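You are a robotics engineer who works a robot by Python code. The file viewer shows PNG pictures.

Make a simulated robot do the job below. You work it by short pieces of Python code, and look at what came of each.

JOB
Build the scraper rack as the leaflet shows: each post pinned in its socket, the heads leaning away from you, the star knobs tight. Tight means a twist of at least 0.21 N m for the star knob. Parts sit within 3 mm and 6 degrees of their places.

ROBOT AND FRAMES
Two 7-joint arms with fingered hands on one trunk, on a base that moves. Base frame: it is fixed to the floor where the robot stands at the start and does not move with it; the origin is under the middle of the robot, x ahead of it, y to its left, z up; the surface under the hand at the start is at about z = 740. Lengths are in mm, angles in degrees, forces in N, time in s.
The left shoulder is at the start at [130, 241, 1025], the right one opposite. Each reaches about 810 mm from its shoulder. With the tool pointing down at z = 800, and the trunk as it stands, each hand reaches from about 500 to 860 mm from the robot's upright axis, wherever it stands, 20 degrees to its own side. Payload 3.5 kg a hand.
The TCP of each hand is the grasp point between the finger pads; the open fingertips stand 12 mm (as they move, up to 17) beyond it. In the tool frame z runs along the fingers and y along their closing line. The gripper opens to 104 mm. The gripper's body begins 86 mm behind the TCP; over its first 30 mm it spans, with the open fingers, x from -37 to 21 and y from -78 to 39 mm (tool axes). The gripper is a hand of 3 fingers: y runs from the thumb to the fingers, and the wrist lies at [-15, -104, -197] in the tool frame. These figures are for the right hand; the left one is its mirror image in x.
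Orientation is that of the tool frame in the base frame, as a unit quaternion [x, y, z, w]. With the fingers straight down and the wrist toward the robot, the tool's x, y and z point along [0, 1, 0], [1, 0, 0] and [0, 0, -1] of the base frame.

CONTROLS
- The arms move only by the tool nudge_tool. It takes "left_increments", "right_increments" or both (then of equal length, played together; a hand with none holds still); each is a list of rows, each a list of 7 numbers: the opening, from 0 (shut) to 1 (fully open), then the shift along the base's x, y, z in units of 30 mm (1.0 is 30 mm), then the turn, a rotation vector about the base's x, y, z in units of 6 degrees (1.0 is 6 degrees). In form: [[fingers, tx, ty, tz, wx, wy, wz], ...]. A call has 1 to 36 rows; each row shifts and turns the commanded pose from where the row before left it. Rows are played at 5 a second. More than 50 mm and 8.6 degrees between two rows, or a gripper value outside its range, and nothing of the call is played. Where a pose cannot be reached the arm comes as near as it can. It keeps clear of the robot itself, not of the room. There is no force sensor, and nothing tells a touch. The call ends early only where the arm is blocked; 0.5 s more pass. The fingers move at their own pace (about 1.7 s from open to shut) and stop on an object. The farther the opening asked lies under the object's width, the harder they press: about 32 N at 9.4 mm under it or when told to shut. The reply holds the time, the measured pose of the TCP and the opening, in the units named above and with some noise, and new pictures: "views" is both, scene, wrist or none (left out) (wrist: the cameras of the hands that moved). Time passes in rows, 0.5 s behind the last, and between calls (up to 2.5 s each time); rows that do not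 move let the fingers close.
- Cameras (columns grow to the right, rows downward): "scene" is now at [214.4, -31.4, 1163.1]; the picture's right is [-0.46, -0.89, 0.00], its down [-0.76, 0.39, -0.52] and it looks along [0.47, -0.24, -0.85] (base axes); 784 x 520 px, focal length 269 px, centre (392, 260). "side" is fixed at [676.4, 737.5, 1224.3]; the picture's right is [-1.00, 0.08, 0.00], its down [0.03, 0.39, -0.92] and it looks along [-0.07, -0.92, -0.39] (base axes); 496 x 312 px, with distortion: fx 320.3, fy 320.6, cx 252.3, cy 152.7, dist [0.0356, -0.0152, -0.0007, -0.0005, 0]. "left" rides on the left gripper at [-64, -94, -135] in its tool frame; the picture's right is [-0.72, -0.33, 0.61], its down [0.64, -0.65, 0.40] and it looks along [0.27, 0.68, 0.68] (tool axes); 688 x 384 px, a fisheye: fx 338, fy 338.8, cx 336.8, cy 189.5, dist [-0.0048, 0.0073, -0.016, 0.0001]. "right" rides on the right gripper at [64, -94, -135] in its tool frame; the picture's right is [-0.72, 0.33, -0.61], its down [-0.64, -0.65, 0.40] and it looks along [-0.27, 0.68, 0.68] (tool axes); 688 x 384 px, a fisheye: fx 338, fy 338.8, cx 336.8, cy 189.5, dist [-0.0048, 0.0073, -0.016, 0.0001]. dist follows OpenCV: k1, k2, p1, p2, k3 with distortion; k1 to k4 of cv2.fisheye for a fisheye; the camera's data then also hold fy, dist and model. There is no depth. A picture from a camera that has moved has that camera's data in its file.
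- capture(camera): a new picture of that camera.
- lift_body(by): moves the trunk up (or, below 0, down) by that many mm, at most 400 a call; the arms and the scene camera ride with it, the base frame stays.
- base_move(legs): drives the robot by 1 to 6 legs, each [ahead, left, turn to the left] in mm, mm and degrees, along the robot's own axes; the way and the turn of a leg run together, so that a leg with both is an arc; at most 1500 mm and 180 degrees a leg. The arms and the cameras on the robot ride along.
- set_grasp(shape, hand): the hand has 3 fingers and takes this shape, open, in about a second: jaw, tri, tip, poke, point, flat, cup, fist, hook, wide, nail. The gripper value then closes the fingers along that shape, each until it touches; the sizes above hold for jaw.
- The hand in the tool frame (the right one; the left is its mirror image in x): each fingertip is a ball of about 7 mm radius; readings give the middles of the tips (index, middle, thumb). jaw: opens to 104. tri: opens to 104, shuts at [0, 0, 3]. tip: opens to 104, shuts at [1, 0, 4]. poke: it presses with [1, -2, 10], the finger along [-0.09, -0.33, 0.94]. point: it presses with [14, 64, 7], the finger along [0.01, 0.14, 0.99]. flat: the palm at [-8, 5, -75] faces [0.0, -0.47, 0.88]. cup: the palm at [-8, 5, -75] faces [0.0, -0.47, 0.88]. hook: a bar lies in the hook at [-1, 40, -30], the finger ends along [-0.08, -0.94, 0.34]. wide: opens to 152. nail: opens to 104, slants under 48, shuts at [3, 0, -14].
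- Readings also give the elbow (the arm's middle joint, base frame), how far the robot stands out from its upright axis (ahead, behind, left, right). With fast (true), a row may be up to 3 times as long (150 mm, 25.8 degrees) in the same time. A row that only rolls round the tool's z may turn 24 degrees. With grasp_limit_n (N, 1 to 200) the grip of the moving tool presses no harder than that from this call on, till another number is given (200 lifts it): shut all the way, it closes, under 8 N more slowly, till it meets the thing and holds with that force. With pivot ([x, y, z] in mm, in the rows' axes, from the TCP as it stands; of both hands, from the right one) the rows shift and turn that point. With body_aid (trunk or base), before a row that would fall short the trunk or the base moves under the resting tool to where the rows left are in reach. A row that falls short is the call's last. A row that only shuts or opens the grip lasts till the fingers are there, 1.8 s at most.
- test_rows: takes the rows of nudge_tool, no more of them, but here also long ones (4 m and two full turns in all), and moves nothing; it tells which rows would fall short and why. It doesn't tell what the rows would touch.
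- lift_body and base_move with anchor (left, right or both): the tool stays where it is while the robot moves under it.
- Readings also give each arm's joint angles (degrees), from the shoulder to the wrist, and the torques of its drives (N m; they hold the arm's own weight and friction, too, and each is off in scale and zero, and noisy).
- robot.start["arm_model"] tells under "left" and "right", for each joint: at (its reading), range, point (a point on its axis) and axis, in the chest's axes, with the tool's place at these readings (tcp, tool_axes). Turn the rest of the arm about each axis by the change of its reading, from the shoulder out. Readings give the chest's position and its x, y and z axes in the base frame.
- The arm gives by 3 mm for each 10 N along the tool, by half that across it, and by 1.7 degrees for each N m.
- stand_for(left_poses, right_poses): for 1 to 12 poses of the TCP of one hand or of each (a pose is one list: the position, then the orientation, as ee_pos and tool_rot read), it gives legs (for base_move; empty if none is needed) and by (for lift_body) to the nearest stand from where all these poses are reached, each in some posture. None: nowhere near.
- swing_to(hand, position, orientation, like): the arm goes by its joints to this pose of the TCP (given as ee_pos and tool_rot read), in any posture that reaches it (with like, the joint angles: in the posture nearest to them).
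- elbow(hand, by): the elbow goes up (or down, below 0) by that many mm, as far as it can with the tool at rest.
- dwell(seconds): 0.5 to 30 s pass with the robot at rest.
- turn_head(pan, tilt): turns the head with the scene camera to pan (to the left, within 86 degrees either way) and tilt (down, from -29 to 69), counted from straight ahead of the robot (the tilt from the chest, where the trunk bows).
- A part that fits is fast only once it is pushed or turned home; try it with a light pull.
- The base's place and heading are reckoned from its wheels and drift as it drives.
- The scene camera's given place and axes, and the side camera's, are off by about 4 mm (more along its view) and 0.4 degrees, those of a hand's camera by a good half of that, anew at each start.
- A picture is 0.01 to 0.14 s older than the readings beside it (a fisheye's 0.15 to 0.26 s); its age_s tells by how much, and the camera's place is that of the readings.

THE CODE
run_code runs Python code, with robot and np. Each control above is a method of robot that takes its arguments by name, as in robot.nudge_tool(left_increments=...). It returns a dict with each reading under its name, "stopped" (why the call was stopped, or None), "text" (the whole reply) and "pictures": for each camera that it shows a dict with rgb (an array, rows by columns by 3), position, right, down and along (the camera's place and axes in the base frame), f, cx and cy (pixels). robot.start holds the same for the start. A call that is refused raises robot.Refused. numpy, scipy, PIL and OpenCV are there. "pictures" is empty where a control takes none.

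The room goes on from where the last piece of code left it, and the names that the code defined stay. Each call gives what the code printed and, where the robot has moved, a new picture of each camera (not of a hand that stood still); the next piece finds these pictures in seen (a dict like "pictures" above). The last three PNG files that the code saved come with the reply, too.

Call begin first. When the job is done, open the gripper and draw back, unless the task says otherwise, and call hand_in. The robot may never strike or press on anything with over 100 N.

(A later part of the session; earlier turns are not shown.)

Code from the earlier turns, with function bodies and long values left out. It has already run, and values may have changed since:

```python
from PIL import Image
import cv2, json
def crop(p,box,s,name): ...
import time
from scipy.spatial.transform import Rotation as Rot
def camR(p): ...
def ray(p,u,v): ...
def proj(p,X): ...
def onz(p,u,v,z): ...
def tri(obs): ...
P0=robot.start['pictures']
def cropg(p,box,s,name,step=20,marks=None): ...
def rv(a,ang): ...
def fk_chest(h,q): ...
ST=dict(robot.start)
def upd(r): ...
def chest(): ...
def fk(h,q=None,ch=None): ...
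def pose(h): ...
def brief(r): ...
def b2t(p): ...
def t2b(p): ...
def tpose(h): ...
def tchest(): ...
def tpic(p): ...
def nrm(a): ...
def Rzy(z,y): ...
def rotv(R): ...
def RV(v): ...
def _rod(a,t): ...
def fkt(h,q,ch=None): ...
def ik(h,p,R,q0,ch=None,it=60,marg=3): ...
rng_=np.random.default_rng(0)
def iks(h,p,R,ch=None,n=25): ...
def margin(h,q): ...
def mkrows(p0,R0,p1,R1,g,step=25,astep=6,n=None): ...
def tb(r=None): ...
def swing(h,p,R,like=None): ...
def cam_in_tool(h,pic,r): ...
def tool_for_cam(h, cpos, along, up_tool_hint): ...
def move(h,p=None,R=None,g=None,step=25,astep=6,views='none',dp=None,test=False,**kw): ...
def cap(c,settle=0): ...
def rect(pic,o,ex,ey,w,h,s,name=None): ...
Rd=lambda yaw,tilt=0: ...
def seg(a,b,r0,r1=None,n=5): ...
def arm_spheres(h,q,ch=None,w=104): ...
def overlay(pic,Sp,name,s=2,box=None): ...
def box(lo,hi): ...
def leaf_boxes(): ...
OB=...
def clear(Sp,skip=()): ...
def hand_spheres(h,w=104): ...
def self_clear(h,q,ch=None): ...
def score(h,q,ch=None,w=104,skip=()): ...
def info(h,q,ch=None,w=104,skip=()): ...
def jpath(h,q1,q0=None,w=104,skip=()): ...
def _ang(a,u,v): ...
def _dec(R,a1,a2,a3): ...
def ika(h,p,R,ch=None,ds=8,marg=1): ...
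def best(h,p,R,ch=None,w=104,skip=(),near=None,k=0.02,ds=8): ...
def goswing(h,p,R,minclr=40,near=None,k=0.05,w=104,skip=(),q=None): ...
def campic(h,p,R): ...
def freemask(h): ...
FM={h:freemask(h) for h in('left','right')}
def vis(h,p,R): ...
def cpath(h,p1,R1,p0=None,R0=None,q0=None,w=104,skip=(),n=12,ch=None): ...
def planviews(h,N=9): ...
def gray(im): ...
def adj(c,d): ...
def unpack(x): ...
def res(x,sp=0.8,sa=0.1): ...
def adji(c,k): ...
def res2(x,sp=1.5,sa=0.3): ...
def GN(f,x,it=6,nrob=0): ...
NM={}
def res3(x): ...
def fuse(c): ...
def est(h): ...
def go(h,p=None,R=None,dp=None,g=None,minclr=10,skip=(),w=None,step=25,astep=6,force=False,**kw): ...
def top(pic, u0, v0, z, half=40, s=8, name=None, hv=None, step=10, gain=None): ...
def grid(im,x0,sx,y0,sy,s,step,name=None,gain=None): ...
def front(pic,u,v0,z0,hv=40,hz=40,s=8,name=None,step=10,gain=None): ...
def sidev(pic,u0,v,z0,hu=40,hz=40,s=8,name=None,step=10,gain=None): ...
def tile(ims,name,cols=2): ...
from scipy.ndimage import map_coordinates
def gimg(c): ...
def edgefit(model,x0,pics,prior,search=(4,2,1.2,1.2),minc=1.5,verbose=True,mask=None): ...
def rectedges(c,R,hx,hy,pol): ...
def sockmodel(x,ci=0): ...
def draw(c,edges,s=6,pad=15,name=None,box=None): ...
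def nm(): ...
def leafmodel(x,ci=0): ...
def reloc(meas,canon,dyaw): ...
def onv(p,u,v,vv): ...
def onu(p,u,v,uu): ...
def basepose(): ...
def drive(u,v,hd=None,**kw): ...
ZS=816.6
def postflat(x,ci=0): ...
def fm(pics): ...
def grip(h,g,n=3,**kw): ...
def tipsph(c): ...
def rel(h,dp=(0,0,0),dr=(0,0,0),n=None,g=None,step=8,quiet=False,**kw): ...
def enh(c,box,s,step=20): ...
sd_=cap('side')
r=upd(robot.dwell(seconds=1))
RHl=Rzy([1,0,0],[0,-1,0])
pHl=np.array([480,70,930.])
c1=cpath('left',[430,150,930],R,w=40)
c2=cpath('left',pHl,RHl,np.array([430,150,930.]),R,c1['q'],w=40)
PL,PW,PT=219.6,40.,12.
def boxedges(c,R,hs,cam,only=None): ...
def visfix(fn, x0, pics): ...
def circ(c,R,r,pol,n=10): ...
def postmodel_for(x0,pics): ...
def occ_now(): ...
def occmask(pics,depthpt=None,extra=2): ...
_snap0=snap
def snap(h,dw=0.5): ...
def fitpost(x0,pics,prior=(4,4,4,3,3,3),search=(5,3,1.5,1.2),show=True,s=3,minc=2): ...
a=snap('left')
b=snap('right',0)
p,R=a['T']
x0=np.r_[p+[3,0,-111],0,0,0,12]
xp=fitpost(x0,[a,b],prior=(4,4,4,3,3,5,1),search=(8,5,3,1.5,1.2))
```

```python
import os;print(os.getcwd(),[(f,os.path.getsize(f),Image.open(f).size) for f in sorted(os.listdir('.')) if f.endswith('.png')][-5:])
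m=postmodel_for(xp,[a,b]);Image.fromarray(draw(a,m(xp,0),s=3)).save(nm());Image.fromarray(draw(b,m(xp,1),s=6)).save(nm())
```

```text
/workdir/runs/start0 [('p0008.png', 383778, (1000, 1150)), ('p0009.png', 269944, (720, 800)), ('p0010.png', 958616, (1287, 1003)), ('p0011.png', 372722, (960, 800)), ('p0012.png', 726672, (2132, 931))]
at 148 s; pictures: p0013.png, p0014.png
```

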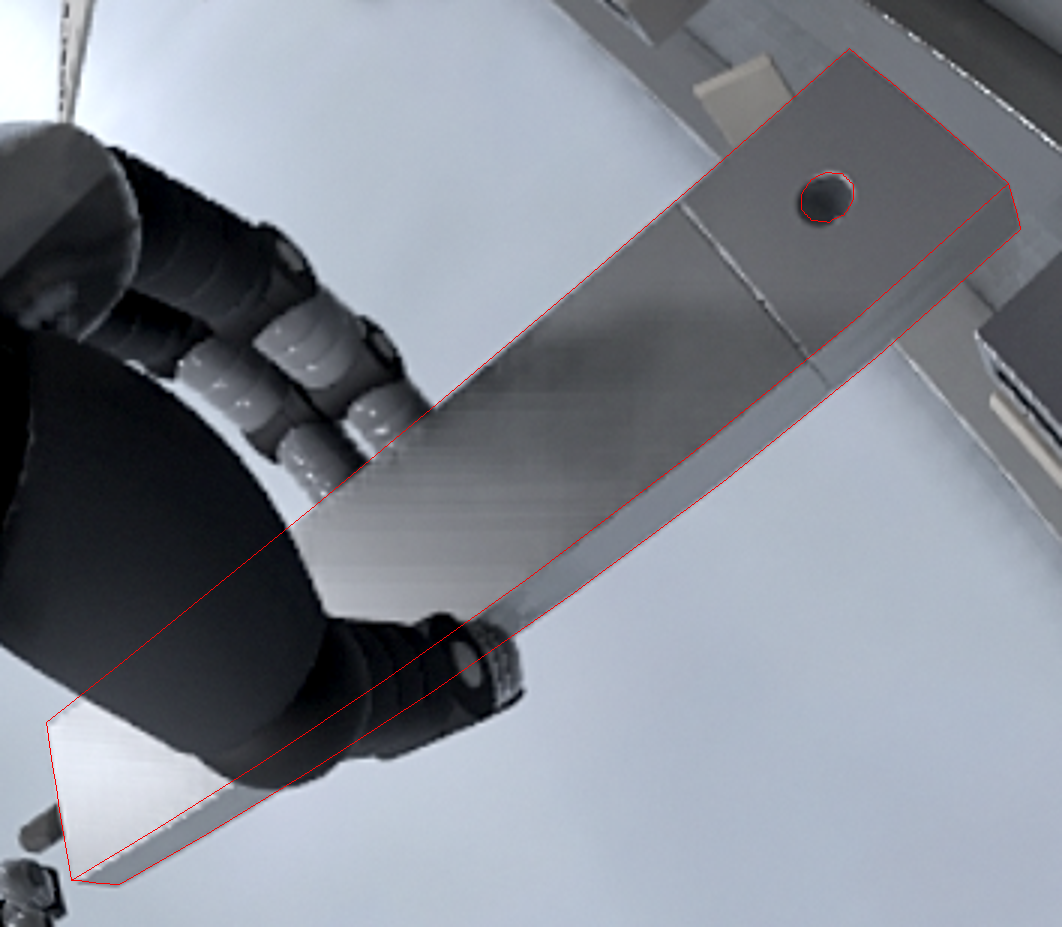

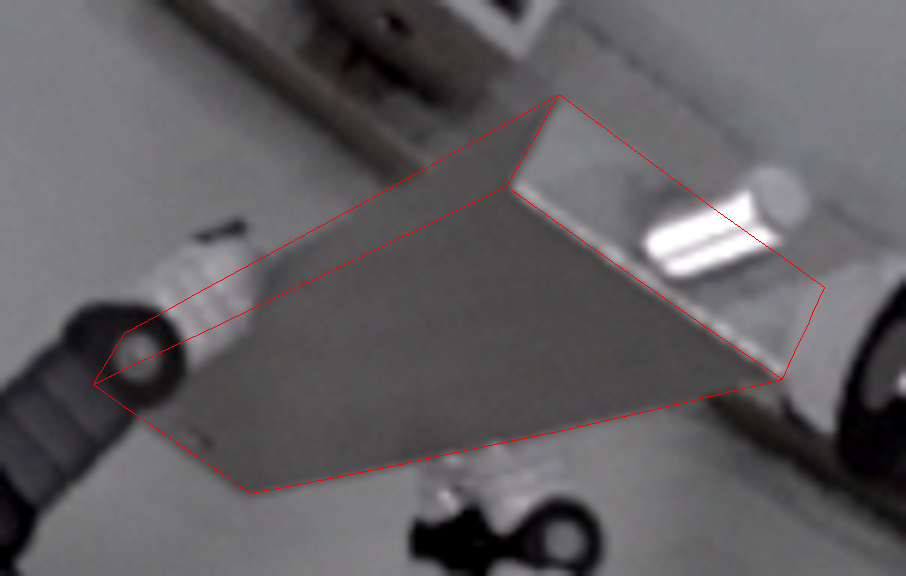

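```python
def tile(ims,name,cols=2,maxw=1500):
    H=max(i.shape[0] for i in ims);W=max(i.shape[1] for i in ims)
    ims=[np.pad(i,((0,H-i.shape[0]+4),(0,W-i.shape[1]+4),(0,0))) for i in ims]
    while len(ims)%cols:ims.append(np.zeros_like(ims[0]))
    im=Image.fromarray(np.vstack([np.hstack(ims[i:i+cols]) for i in range(0,len(ims),cols)]))
    k=min(1,maxw/max(im.size))
    if k<1:im=im.resize((int(im.width*k),int(im.height*k)),Image.LANCZOS)
    im.save(name)
PT=12.3
def topgrasp(xp,depth=20):
    Rp=RV(xp[3:6]);return xp[:3]+Rp@[0.3,1,PL-depth],Rzy(-Rp[:,2],Rp[:,0])
pg,Rg=topgrasp(xp);p,R=b['T']
rel('right',pg+[0,0,45]-p,rotv(Rg@R.T));rel('right',[0,0,-45],step=6)
a=snap('left');b=snap('right',0)
xp=fitpost(xp[:6],[a,b],search=(3,1.5,1.2));print(topgrasp(xp)[0],b['T'][0],rotv(topgrasp(xp)[1]@b['T'][1].T))
```

```text
r at [ 486.5   68.8 1064.8] w 40.1 tq [12.7, -0.19, 5.95, -0.54, -0.62, 0.16, 0.12]
r at [ 486.    69.6 1020.2] w 40.1 tq [12.41, 0.0, 5.46, -0.25, -0.61, 0.14, 0.01]
fit [482.41  70.59 818.81   0.41   0.69   1.05] sd [0.25 0.18 0.09 0.05 0.06 0.23] n 69 med 0.29
[ 485.1    70.18 1018.4 ] [ 486.16   69.24 1020.08] [-0.91  0.27  0.36]
at 152 s; pictures: scene, right, side, p0015.png
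```

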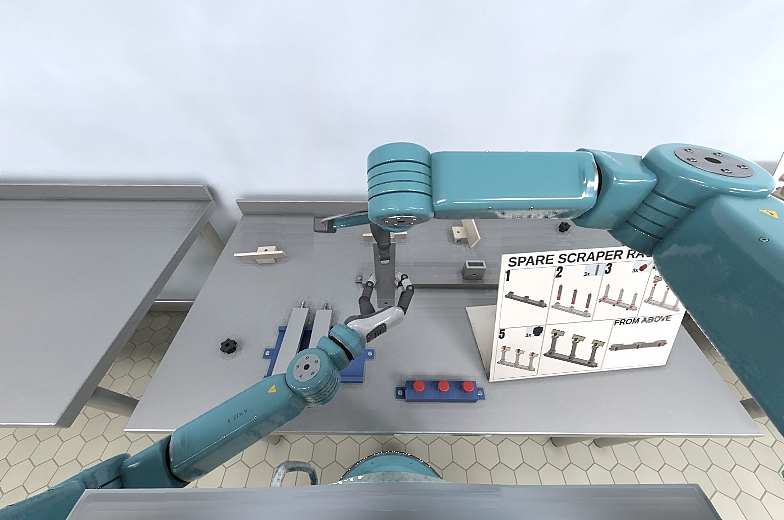

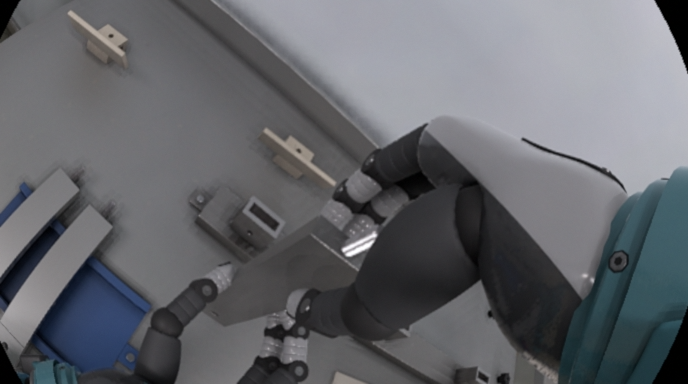

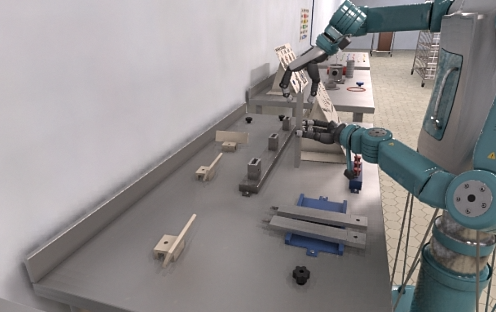

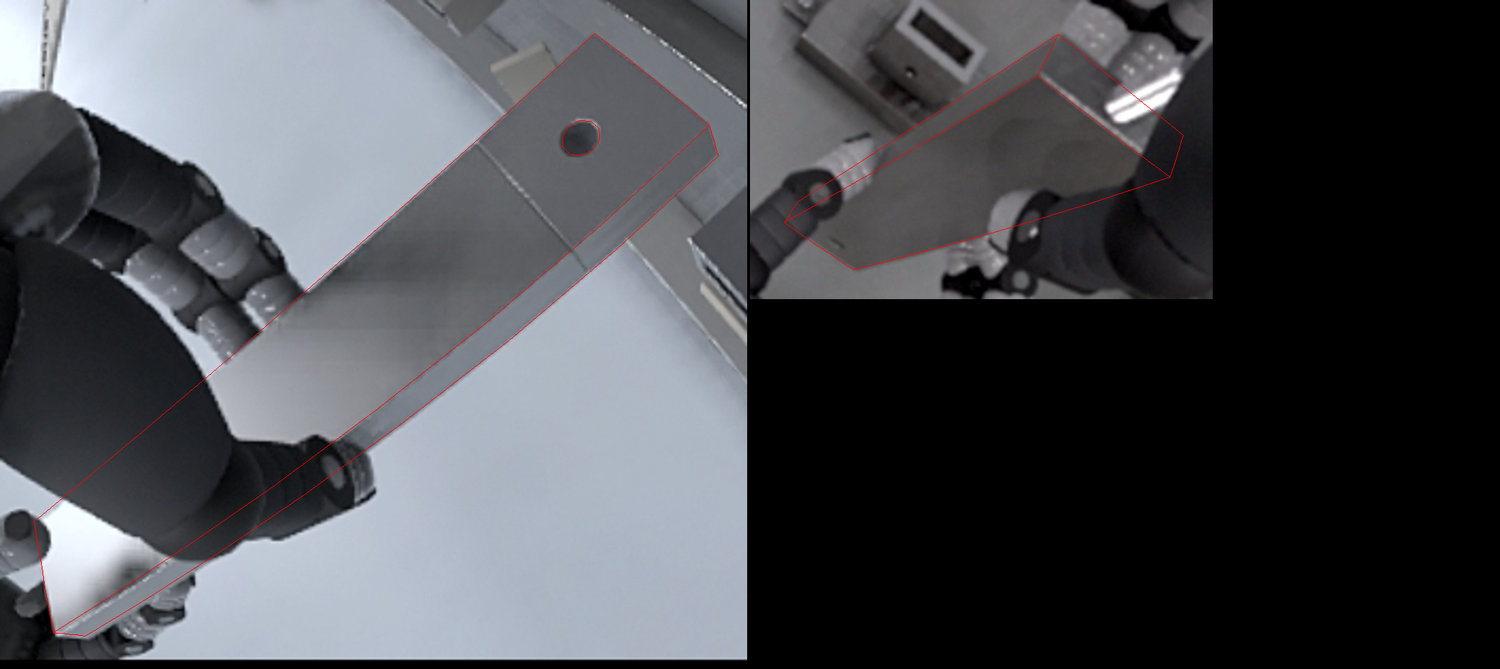

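```python
rel('right',[-0.7,0.5,-1.5]);grip('right',0,n=2);b=snap('right');print(b['w'],b['tips'],ST['right_joint torques'],ST['left_joint torques'])
a=snap('left',0);xp=fitpost(xp[:6],[a,b],search=(3,1.5,1.2),show=False)
if 1<b['w']<15:
    grip('left',70/104,n=3)
    a=snap('left');b=snap('right',0);print(b['w'],b['tips'],ST['right_joint torques'])
    xp=fitpost(xp[:6],[a,b],search=(10,6,3,1.5,1.2))
```

```text
r at [ 485.5   70.4 1019.6] w 40.1 tq [12.48, 0.23, 5.35, 0.13, -0.68, 0.01, 0.09]
r width 8.0 tips [[6.2, 8.2, 4.2], [-11.6, 7.8, 4.6], [-0.2, -17.5, 3.3]] None
4.1 [[  6.2   8.2   4.2]
 [-11.8   7.3   4.9]
 [  0.4 -14.3   3.5]] [12.48, -0.33, 5.65, 0.59, -0.48, 0.04, 0.0] [7.4, -0.71, 3.21, 6.87, -0.59, 0.18, -0.09]
fit [483.48  71.21 818.55   0.58   0.37   1.29] sd [0.34 0.23 0.1  0.11 0.19 0.23] n 62 med 0.17
l width 71.5 tips [[-5.0, 41.6, 4.0], [10.0, 42.6, 3.7], [0.4, -42.4, 3.2]] None
3.6 [[  6.2   8.2   4.2]
 [-11.7   7.7   4. ]
 [  0.4 -14.3   3.5]] [13.86, -0.37, 6.67, 0.12, -0.88, 0.11, 0.14]
fit [485.64  64.72 815.3   -1.17  -0.32 -21.54] sd [0.17 0.11 0.09 0.04 0.13 0.42] n 55 med 0.19
at 157 s; pictures: scene, right, left, side, p0016.png
```

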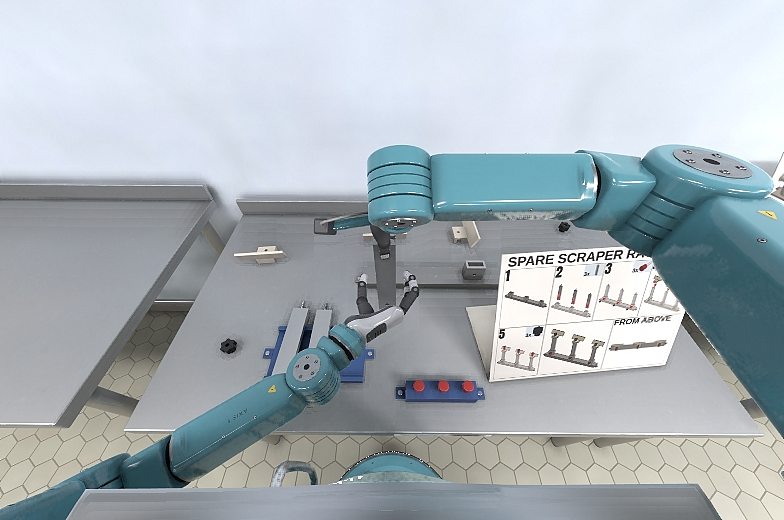

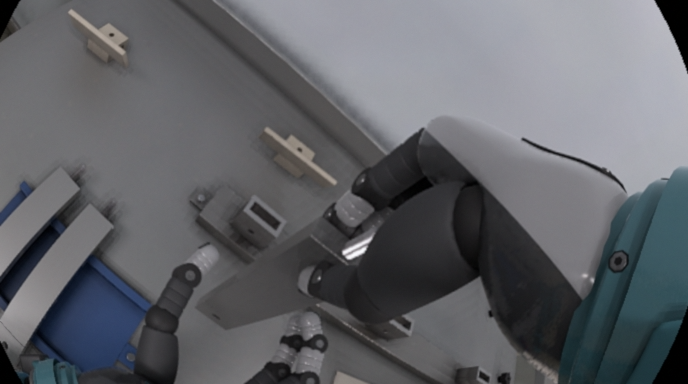

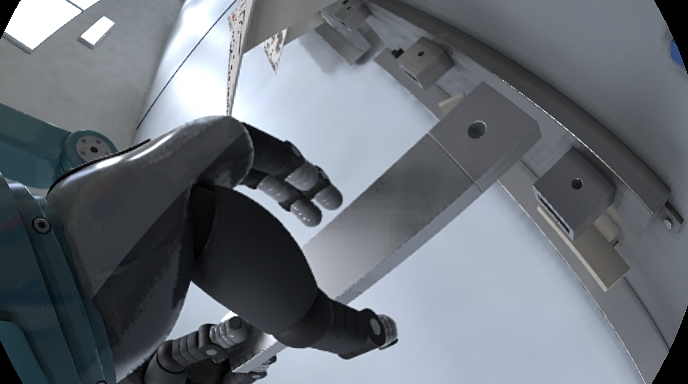

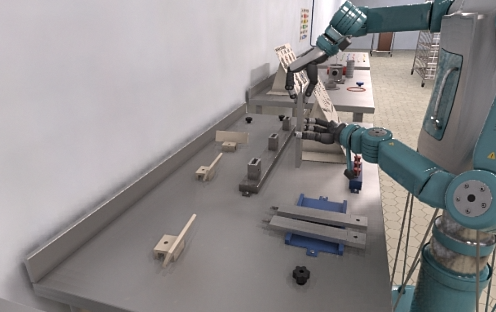

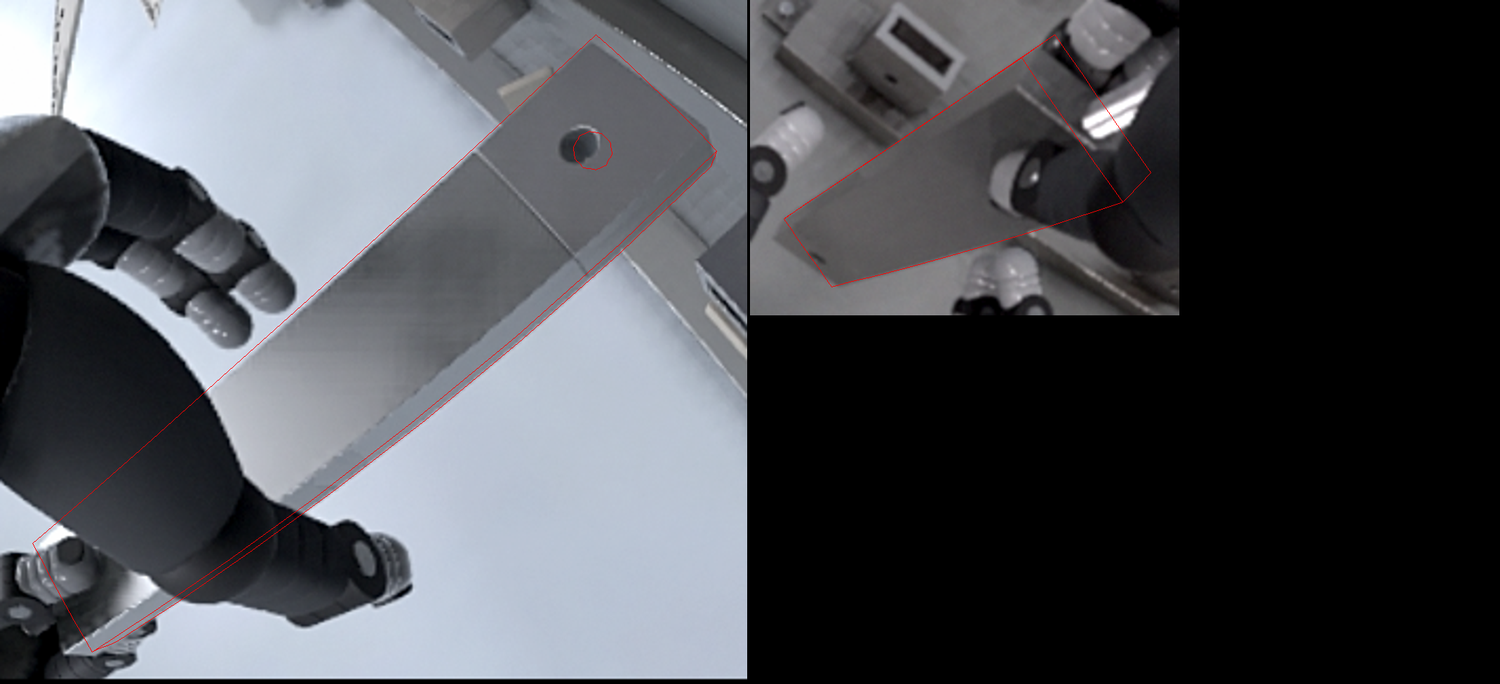

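```python
rel('left',[-35,0,0],step=8);go('left',[450,200,920],RV([0,0,-20])@RHl,g=1,w=70)
a=snap('left');b=snap('right',0)
def edgescore(m,x,pics,mask):
    tot=0
    for ci,c in enumerate(pics):
        g=gimg(c)
        for (A,B,pol,ins) in m(x,ci):
            ab=proj(c,[A,B]);n=int(np.clip(np.linalg.norm(ab[1]-ab[0])/4,1,20));t=(np.arange(n)+.5)/n
            P=A+np.outer(t,B-A);u=proj(c,P);d=proj(c,P+(B-A)*.01)-u;d/=np.linalg.norm(d,axis=1)[:,None];nn=np.c_[-d[:,1],d[:,0]]
            ok=np.array([5<q[0]<g.shape[1]-5 and 5<q[1]<g.shape[0]-5 and bool(mask(ci,q)) for q in u])
            if not ok.any():continue
            u=u[ok];nn=nn[ok]
            gr=map_coordinates(g,(u+nn*.8).T[::-1],order=1)-map_coordinates(g,(u-nn*.8).T[::-1],order=1)
            tot+=np.minimum(np.abs(gr),8).sum()
    return tot
def fitpost(x0,pics,prior=(4,4,4,3,3,3),spread=(3,3,2,1,1,1.5),N=10,show=True,s=3,minc=1.5):
    x0=np.array(x0,float);m=postmodel_for(x0,pics);mask=occmask(pics);bs=[]
    for k in range(N):
        xs=x0+(0 if k==0 else rng_.normal(size=6)*spread)
        if k>=N*0.6 and bs:xs=max(bs,key=lambda t:t[0])[1]+rng_.normal(size=6)*np.array(spread)*.4
        try:x=edgefit(m,xs,pics,prior,search=(4,2.5,1.5),minc=minc,mask=mask,verbose=False)
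        except Exception as e:continue
        bs.append((edgescore(m,x,pics,mask),x))
    bs.sort(key=lambda t:-t[0]);print([int(t[0]) for t in bs])
    x=edgefit(m,bs[0][1],pics,prior,search=(1.5,1.2),minc=minc,mask=mask)
    if show:tile([draw(c,m(x,i),s=min(8,740/max(np.ptp(proj(c,[x[:3],x[:3]+RV(x[3:6])@[0,0,PL]]),axis=0))*.75)) for i,c in enumerate(pics)],nm())
    return x
t0=time.time();xp=fitpost([483,64,816,-1,0,1],[a,b]);print(time.time()-t0)
def inhand(xp,T):
    p,R=T;return (xp[:3]-p)@R,R.T@RV(xp[3:6])
print(inhand(xp,b['T']),b['w'])
```

```text
l at [443.7  70.9 930.3] w 71.6 tq [3.94, 0.23, 1.87, 6.2, -0.37, 0.18, 0.07]
l at [451.3 200.3 921.1] err [1.3 0.3 1.1] [ 0.1  0.  -0.2] w 98.6 q [-6, 34, -14, 110, -58, 35, -5] clr (58.8, 'posts', 27)
[794, 788, 788, 787, 787, 712, 662, 591, 295, 268]
fit [480.11  67.44 817.34  -0.6    0.81  -0.24] sd [0.08 0.11 0.08 0.06 0.06 0.16] n 93 med 0.13
6.859094858169556
(array([ -7.36,  -4.07, 200.83]), array([[-0.02,  1.  ,  0.03],
       [ 1.  ,  0.02,  0.01],
       [ 0.01,  0.03, -1.  ]])) 3.8
at 161 s; pictures: scene, left, side, p0017.png
```

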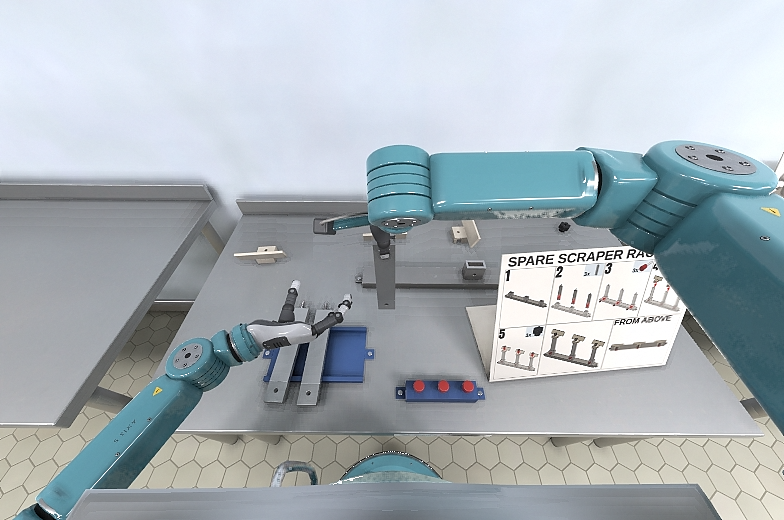

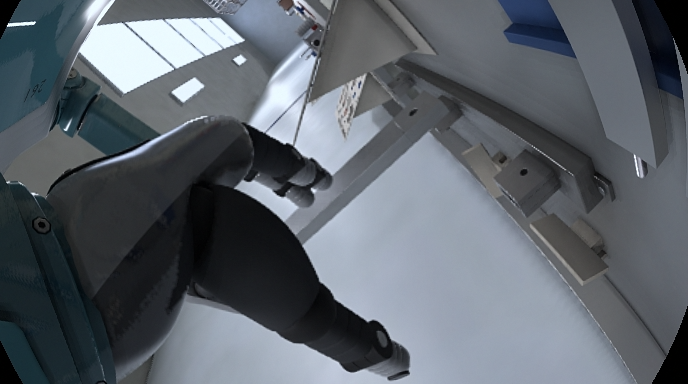

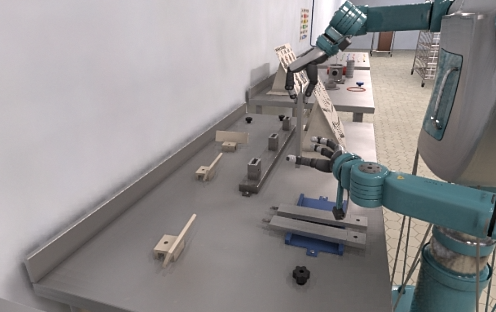

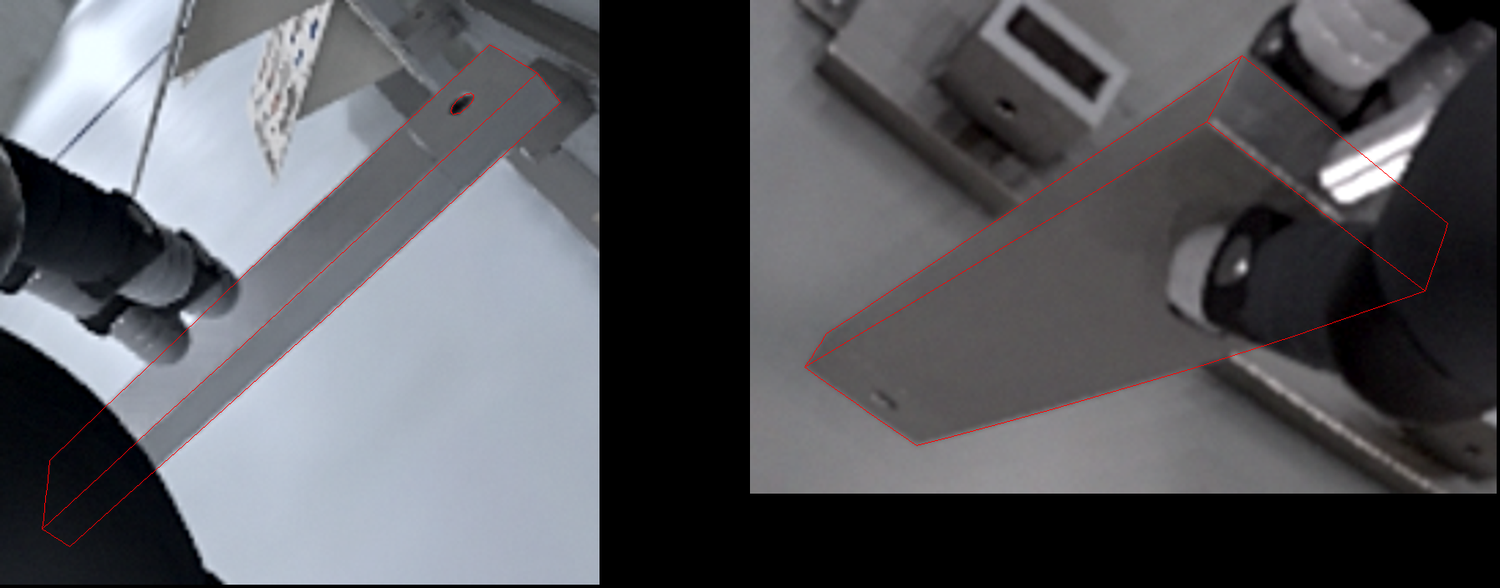

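```python
IH=inhand(xp,b['T'])
def tool_for_part(IH,o,Rp=np.eye(3)):
    R=Rp@IH[1].T;return np.array(o,float)-R@IH[0],R
def part_from_tool(IH,T):
    p,R=T;return np.r_[p+R@IH[0],rotv(R@IH[1])]
def campicc(h,p,R):
    b=P0[h];Rc=R@NM[h][1]
    return dict(position=p+R@NM[h][0],right=Rc[:,0],down=Rc[:,1],along=Rc[:,2],f=b['f'],fy=b['fy'],cx=b['cx'],cy=b['cy'],dist=b['dist'],model='fisheye')
FME={h:cv2.erode(FM[h],np.ones((41,41)),borderValue=0) for h in FM}
def other_clear(h,q,extra=None,w=104):
    o='left' if h=='right' else 'right'
    B=arm_spheres(o,ST[o+'_joint angles'],w=ST[o+'_gripper_width'])
    if extra is not None:B=np.vstack([B,extra])
    A=arm_spheres(h,q,w=w)
    return (np.linalg.norm(A[:,None,:3]-B[None,:,:3],axis=2)-A[:,None,3]-B[None,:,3]).min()
def planview(h,tgts,cpos,jit=20,extra=None,tmax=12,minclr=25,w=104,skip=(),N=12):
    tgts=np.atleast_2d(np.array(tgts,float));p0,R0=est(h);q0=np.array(ST[h+'_joint angles']);t0=time.time();cands=[]
    while time.time()-t0<tmax*.4 and len(cands)<400:
        cp=np.array(cpos)+rng_.normal(size=3)*jit*.6
        R=Rot.random(random_state=rng_).as_matrix();p=cp-R@NM[h][0]
        uv=proj(campicc(h,p,R),tgts).round().astype(int)
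        if uv.min()<0 or uv[:,0].max()>687 or uv[:,1].max()>383 or not FME[h][uv[:,1],uv[:,0]].all():continue
        H=hand_spheres(h,w);H[:,:3]=H[:,:3]@R.T+p
        if clear(H,skip)[0]<minclr:continue
        if extra is not None and (np.linalg.norm(H[:,None,:3]-extra[None,:,:3],axis=2)-H[:,None,3]-extra[None,:,3]).min()<minclr:continue
        cands.append((np.linalg.norm(rotv(R@R0.T))+np.linalg.norm(cp-cpos),p,R))
    cands.sort(key=lambda t:t[0])
    for _,p,R in cands:
        if time.time()-t0>tmax:break
        c=cpath(h,p,R,w=w,skip=skip,n=10)
        if c['err']<1 and c['clr'][0]>minclr-5 and c['m']>5 and c['self']>15:
            oc=min(other_clear(h,q0+(c['q']-q0)*t,extra,w) for t in(.33,.66,1))
            if oc>minclr:print(len(cands),'view',p.round(),R[:,2],R[:,1],c,'other',round(oc));return p,R
    print('no view',len(cands))
def postsph(o,Rp=np.eye(3)):
    return np.array(seg(np.array(o,float)+Rp@[0,0,10],np.array(o,float)+Rp@[0,0,230],21,21,10))
pT,RT=tool_for_part(IH,[615,74.5,828])
go('right',b['T'][0]+[0,0,25],RT,w=12);go('right',pT+[0,0,12],RT,w=12,step=12);go('right',pT,RT,w=12,step=6)
OB['posts']=box([275,205,740],[530,325,770])
vw=planview('left',[[615,74.5,816],[615,74.5,870]],[600,235,880],extra=postsph([615,74.5,828]))
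```

```text
r at [ 485.1   69.9 1045.6] err [-0.4 -0.3  2.3] [-0.1 -0.2 -0.2] w 3.8 q [95, 15, -86, 110, 52, -94, 93] clr (176.3, 'leaf', 35)
r at [ 617.8   73.7 1039. ] err [ 0.2 -1.5 -2. ] [-0.2  0.1  0.3] w 3.3 q [94, 8, -85, 75, 53, -78, 70] clr (177.3, 'leaf', 38)
r at [ 617.2   76.  1029.2] err [-0.4  0.8  0.2] [ 0.3 -0.1 -0.1] w 3.3 q [94, 8, -87, 75, 52, -76, 71] clr (168.1, 'leaf', 38)
149 view [617.  75. 923.] [ 0.71 -0.7  -0.05] [-0.7  -0.72  0.04] {'q': array([ 46.94,  11.24, -33.13,  46.39, -57.3 ,  67.24,  -7.08]), 'clr': (60.4, 'posts', 27), 'm': 34, 'err': np.float64(0.2), 'self': 91} other 25
at 165 s; pictures: scene, right, side
```

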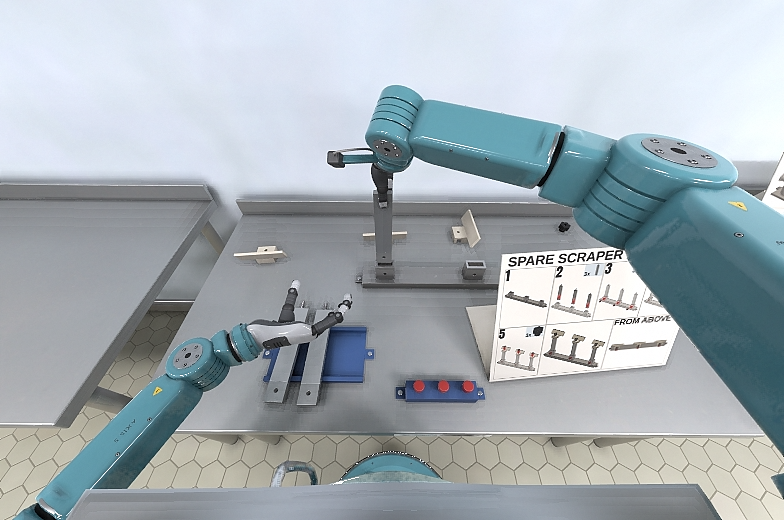

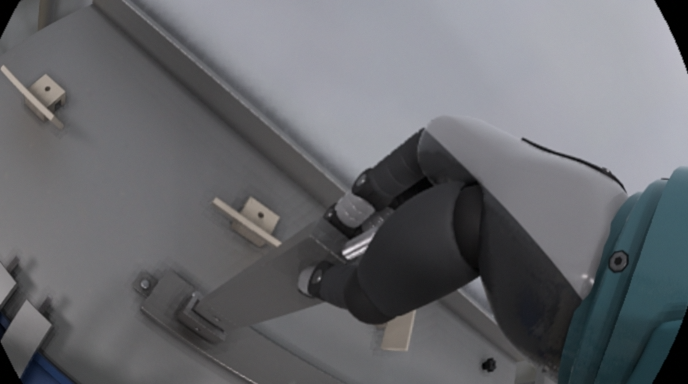

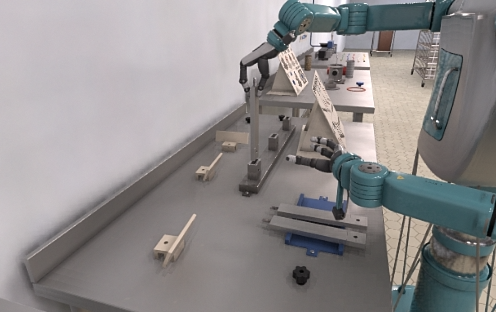

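```python
ex_=postsph([615,74.5,828]);ex_[:,3]=55
vw=planview('left',[[615,74.5,816],[615,74.5,860]],[605,265,875],extra=ex_,tmax=20)
```

```text
267 view [537. 138. 966.] [ 0.3  -0.9   0.32] [-0.89 -0.38 -0.25] {'q': array([ 53.18,  14.21, -31.62,  32.08, -54.97, 105.34, -38.22]), 'clr': (61.3, 'posts', 27), 'm': 10, 'err': np.float64(0.1), 'self': 110} other 25
at 165 s; pictures: none, as the robot has not moved
```

```python
go('left',*vw,step=20)
a=snap('left');b=snap('right',0)
def measure(a,b,vs,x0=None,N=5,show=True):
    x0=part_from_tool(IH,b['T']) if x0 is None else x0
    print('pred',x0)
    pics=[c for c in(a,b) if c is not None]
    xp=fitpost(x0,pics,spread=(1.5,1.5,1,.5,.5,1),N=N,show=False)
    ims=[]
    for c in pics:
        m=postmodel_for(xp,[c]);xs=np.array([615,vs,ZS,0])
        u=proj(c,[615,vs,ZS])[0];D_=np.linalg.norm(c['position']-[615,vs,ZS]);hw=int(338*48/D_)
        bx=(int(u[0])-hw,int(u[1])-hw,int(u[0])+hw,int(u[1])+hw)
        ims+=[draw(c,[],s=370/hw,box=bx) if False else rawcrop(c,bx,370/hw),draw(c,m(xp,0)+sockmodel(xs),s=370/hw,box=bx)]
    if show:tile(ims,nm())
    return xp
def rawcrop(c,box,s):
    im=np.array(Image.fromarray(c['rgb']).crop(box)).astype(float);lo,hi=np.percentile(im,[1,99.5]);im=(np.clip((im-lo)/(hi-lo+1e-6),0,1)**.8*255).astype(np.uint8)
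    im=Image.fromarray(im);return np.array(im.resize((int(im.width*s),int(im.height*s)),Image.BICUBIC))
xp=measure(a,b,74.5)
```

```text
l at [535.4 137.3 965.8] err [-1.5 -0.9 -0.4] [-0.3  0.3 -0.3] w 98.6 q [54, 14, -32, 31, -55, 106, -38] clr (61.2, 'posts', 27)
pred [614.61  75.61 828.26   0.09   0.05  -0.02]
[742, 742, 742, 741, 741]
fit [613.95  73.98 827.75  -0.05   0.58  -0.81] sd [0.06 0.11 0.07 0.05 0.03 0.11] n 92 med 0.24
at 168 s; pictures: scene, left, side, p0018.png
```

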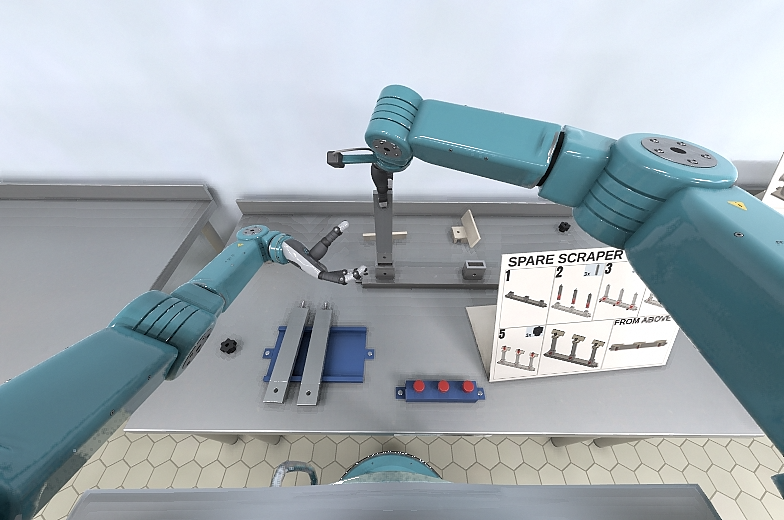

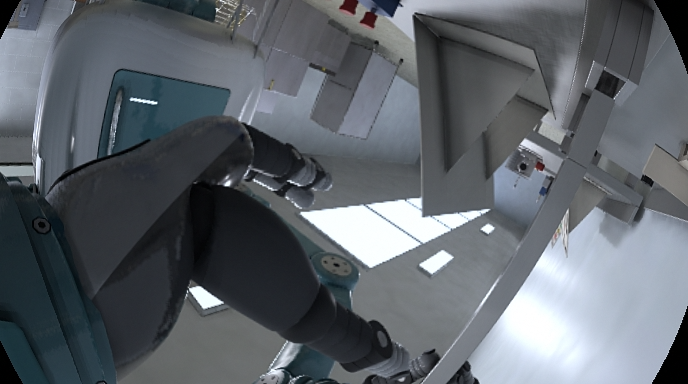

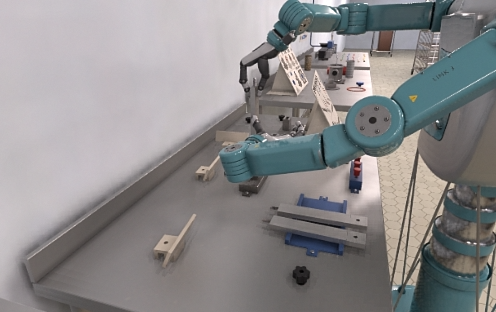

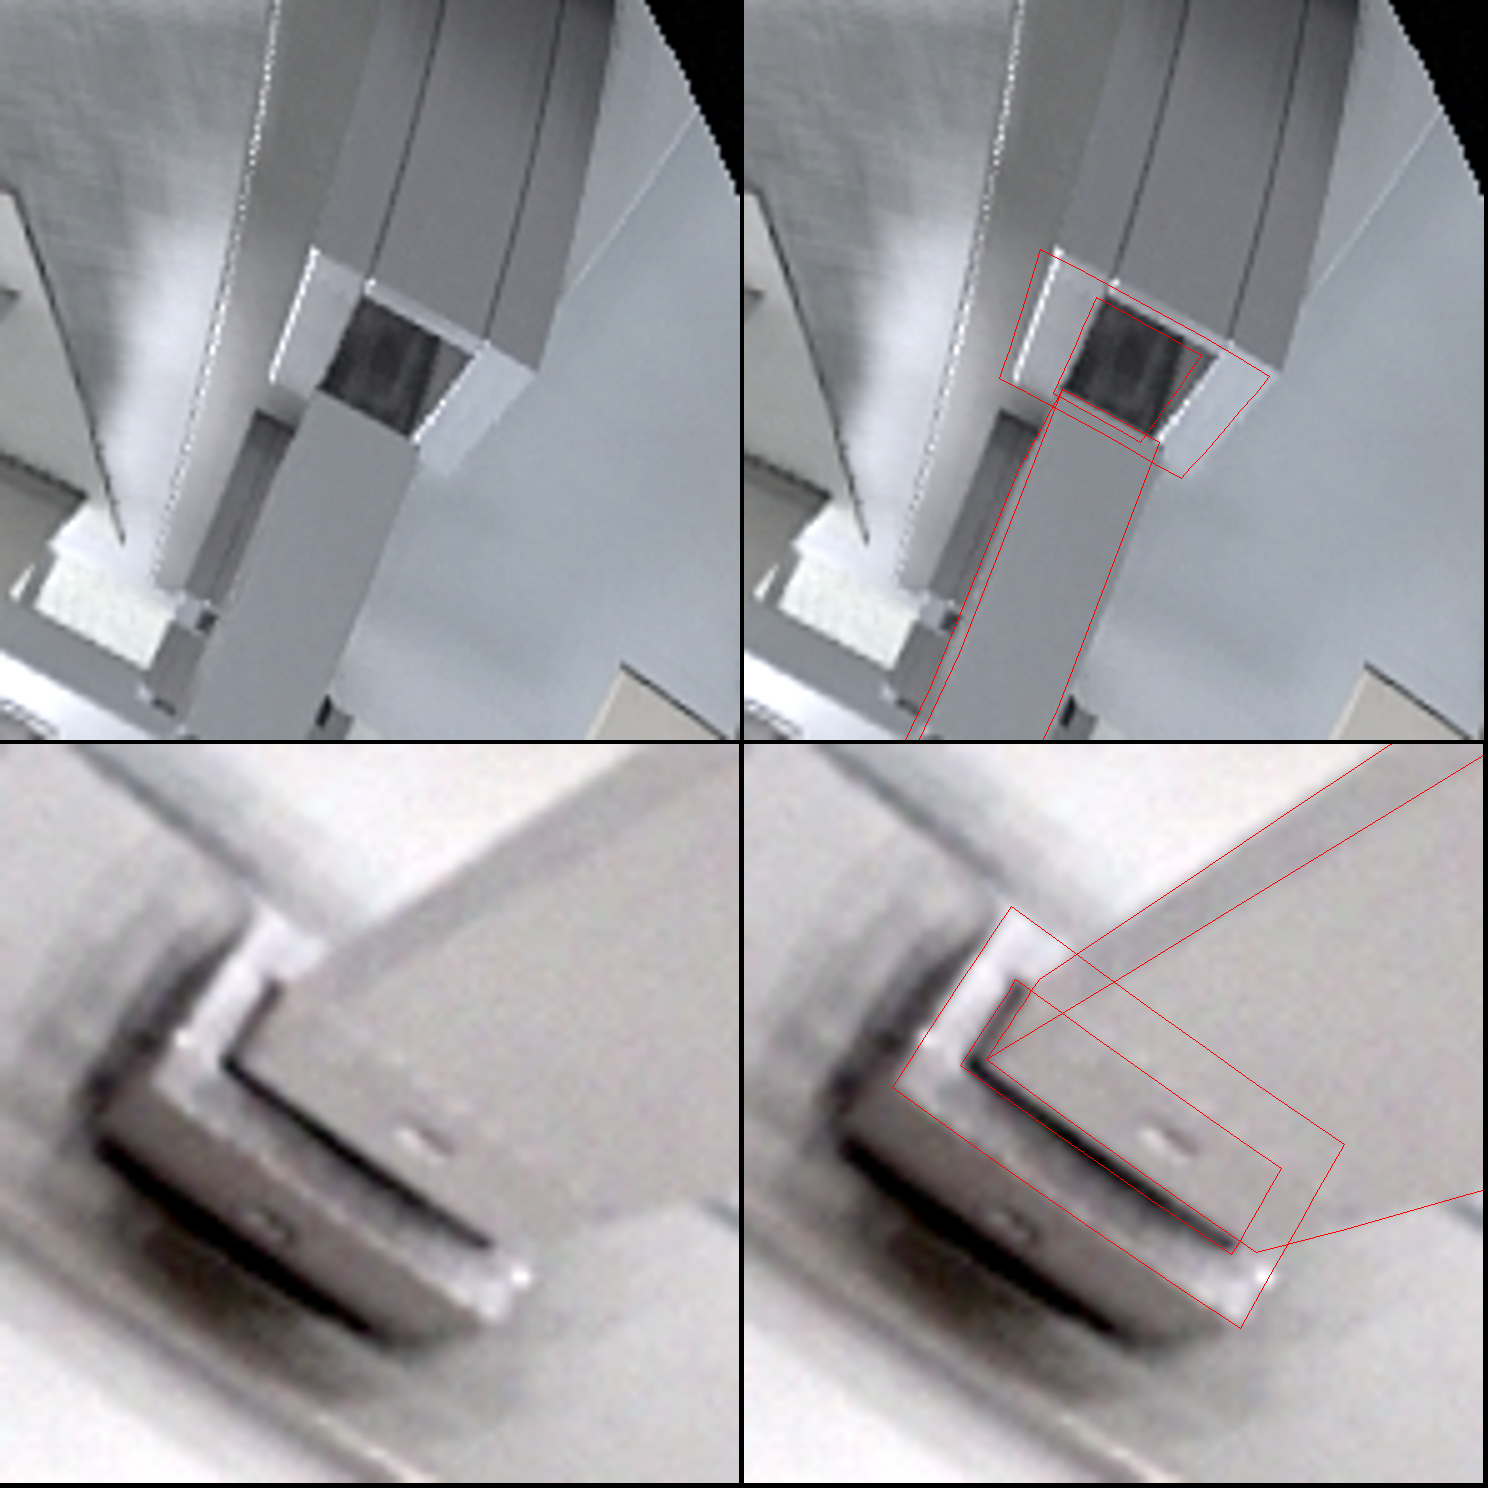

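```python
def hullmask(c,P,dil=2):
    m=np.zeros(c['rgb'].shape[:2],np.uint8);cv2.fillPoly(m,[cv2.convexHull(np.clip(proj(c,P),-3000,3000).round().astype(np.int32))],1)
    return cv2.dilate(m,np.ones((2*dil+1,2*dil+1)))
def postpts(xp,z0=0,z1=PL):
    R=RV(xp[3:6]);return np.array([xp[:3]+R@[sx*PT/2,sy*PW/2,z] for sx in(1,-1) for sy in(1,-1) for z in(z0,z1)])
def sockfull(x,cam):
    c=np.array(x[:3]);E=sockmodel([*x[:3],0])
    for sx in(1,-1):
        for sy in(1,-1):
            l=cam-c
            if l[0]*sx>14.25 or l[1]*sy>26:
                P=c+[sx*14.25,sy*26,0];E.append((P,P-[0,0,50],0,c))
    return E
def anchor(c,vs,xp=None,verbose=True):
    om=occmask([c]);pm=np.zeros(c['rgb'].shape[:2],np.uint8)
    if xp is not None:
        for z in np.arange(0,120,20):pm|=hullmask(c,postpts(xp,max(z,ZS-xp[2]),max(z+20,ZS-xp[2]+1)))
    mask=lambda ci,u:om(0,u) and not pm[int(u[1]),int(u[0])]
    s0=np.array([615,vs,ZS]);m=lambda x,ci:sockfull(x,c['position']);bs=[]
    for k in range(6):
        x0=s0+(rng_.normal(size=3)*1.2 if k else 0)
        try:x=edgefit(m,x0,[c],[1.5,1.5,1.5],search=(3,2,1.2),mask=mask,verbose=False)
        except Exception:continue
        bs.append((edgescore(m,x,[c],mask),x))
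    x=max(bs,key=lambda t:t[0])[1];d=x-s0;r=nrm(s0-c['position']);d-=r*(d@r)
    if verbose:print(c['hand'],'socket seen off by',d,[int(t[0]) for t in bs])
    q=dict(c);q['position']=c['position']-d;q['d']=d
    if 'T' in c:q['T']=(c['T'][0]-d,c['T'][1])
    return q
def measure2(a,b,vs,x0=None,N=4):
    x0=part_from_tool(IH,b['T']) if x0 is None else x0
    A=anchor(a,vs,x0) if a is not None else None;B=anchor(b,vs,x0)
    return measure(A,B,vs,x0,N)
xp=measure2(a,b,74.5,xp)
```

```text
left socket seen off by [ 1.31  0.37 -0.89] [528, 528, 528, 528, 528]
right socket seen off by [-0.01  0.15 -0.03] [210, 214, 209, 213, 209, 214]
pred [613.95  73.98 827.75  -0.05   0.58  -0.81]
[727, 726, 725, 720]
fit [613.14  74.37 828.89   0.02   0.62   0.88] sd [0.06 0.12 0.07 0.06 0.04 0.11] n 89 med 0.16
at 168 s; pictures: p0019.png
```

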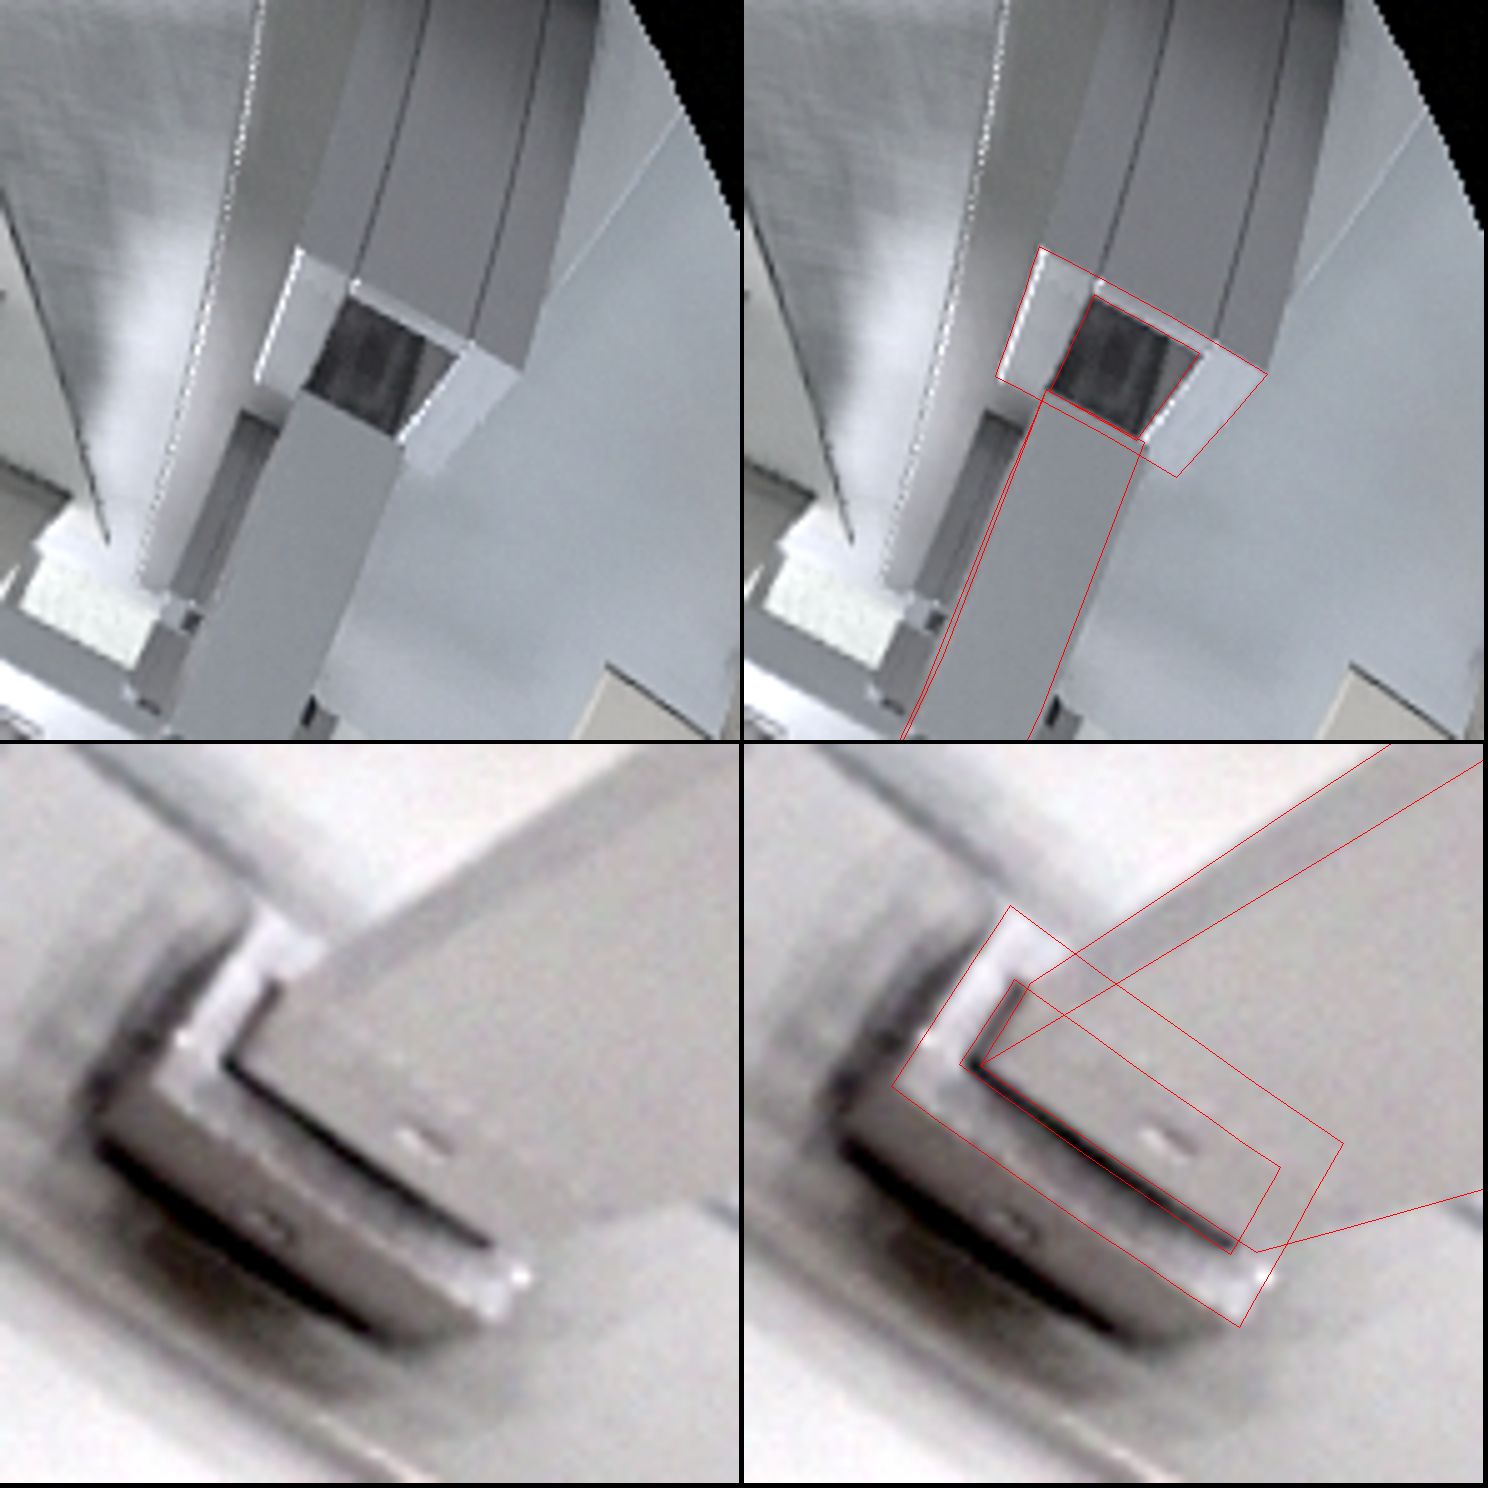

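```python
def correct(xp,T,target,h='right',k=1.0,kr=1.0):
    dr=-np.array(xp[3:6])*kr;piv=xp[:3]-T[0]
    dp=(np.array(target)-xp[:3])*k
    rel(h,dp,dr,step=3,pivot=piv)
IH=inhand(xp,b['T'])
correct(xp*[1,1,1,1,1,.5],b['T'],[615,74.5,820])
a=snap('left');b=snap('right',0);xp=measure2(a,b,74.5)
```

```text
r at [ 616.6   76.3 1020.1] w 3.2 tq [15.96, -0.52, 6.31, 0.0, -0.89, 0.5, 0.05]
left socket seen off by [ 1.59  0.35 -0.76] [458, 237, 209, 457, 135, 458]
right socket seen off by [-0.71  0.31 -0.25] [182, 182, 183, 182, 182, 182]
pred [613.98  73.98 819.26  -0.04   0.14   0.41]
[720, 710, 703, 494]
fit [614.83  74.13 819.69   0.    -0.04   0.75] sd [0.06 0.12 0.08 0.06 0.03 0.12] n 83 med 0.18
at 170 s; pictures: scene, right, side, p0020.png
```

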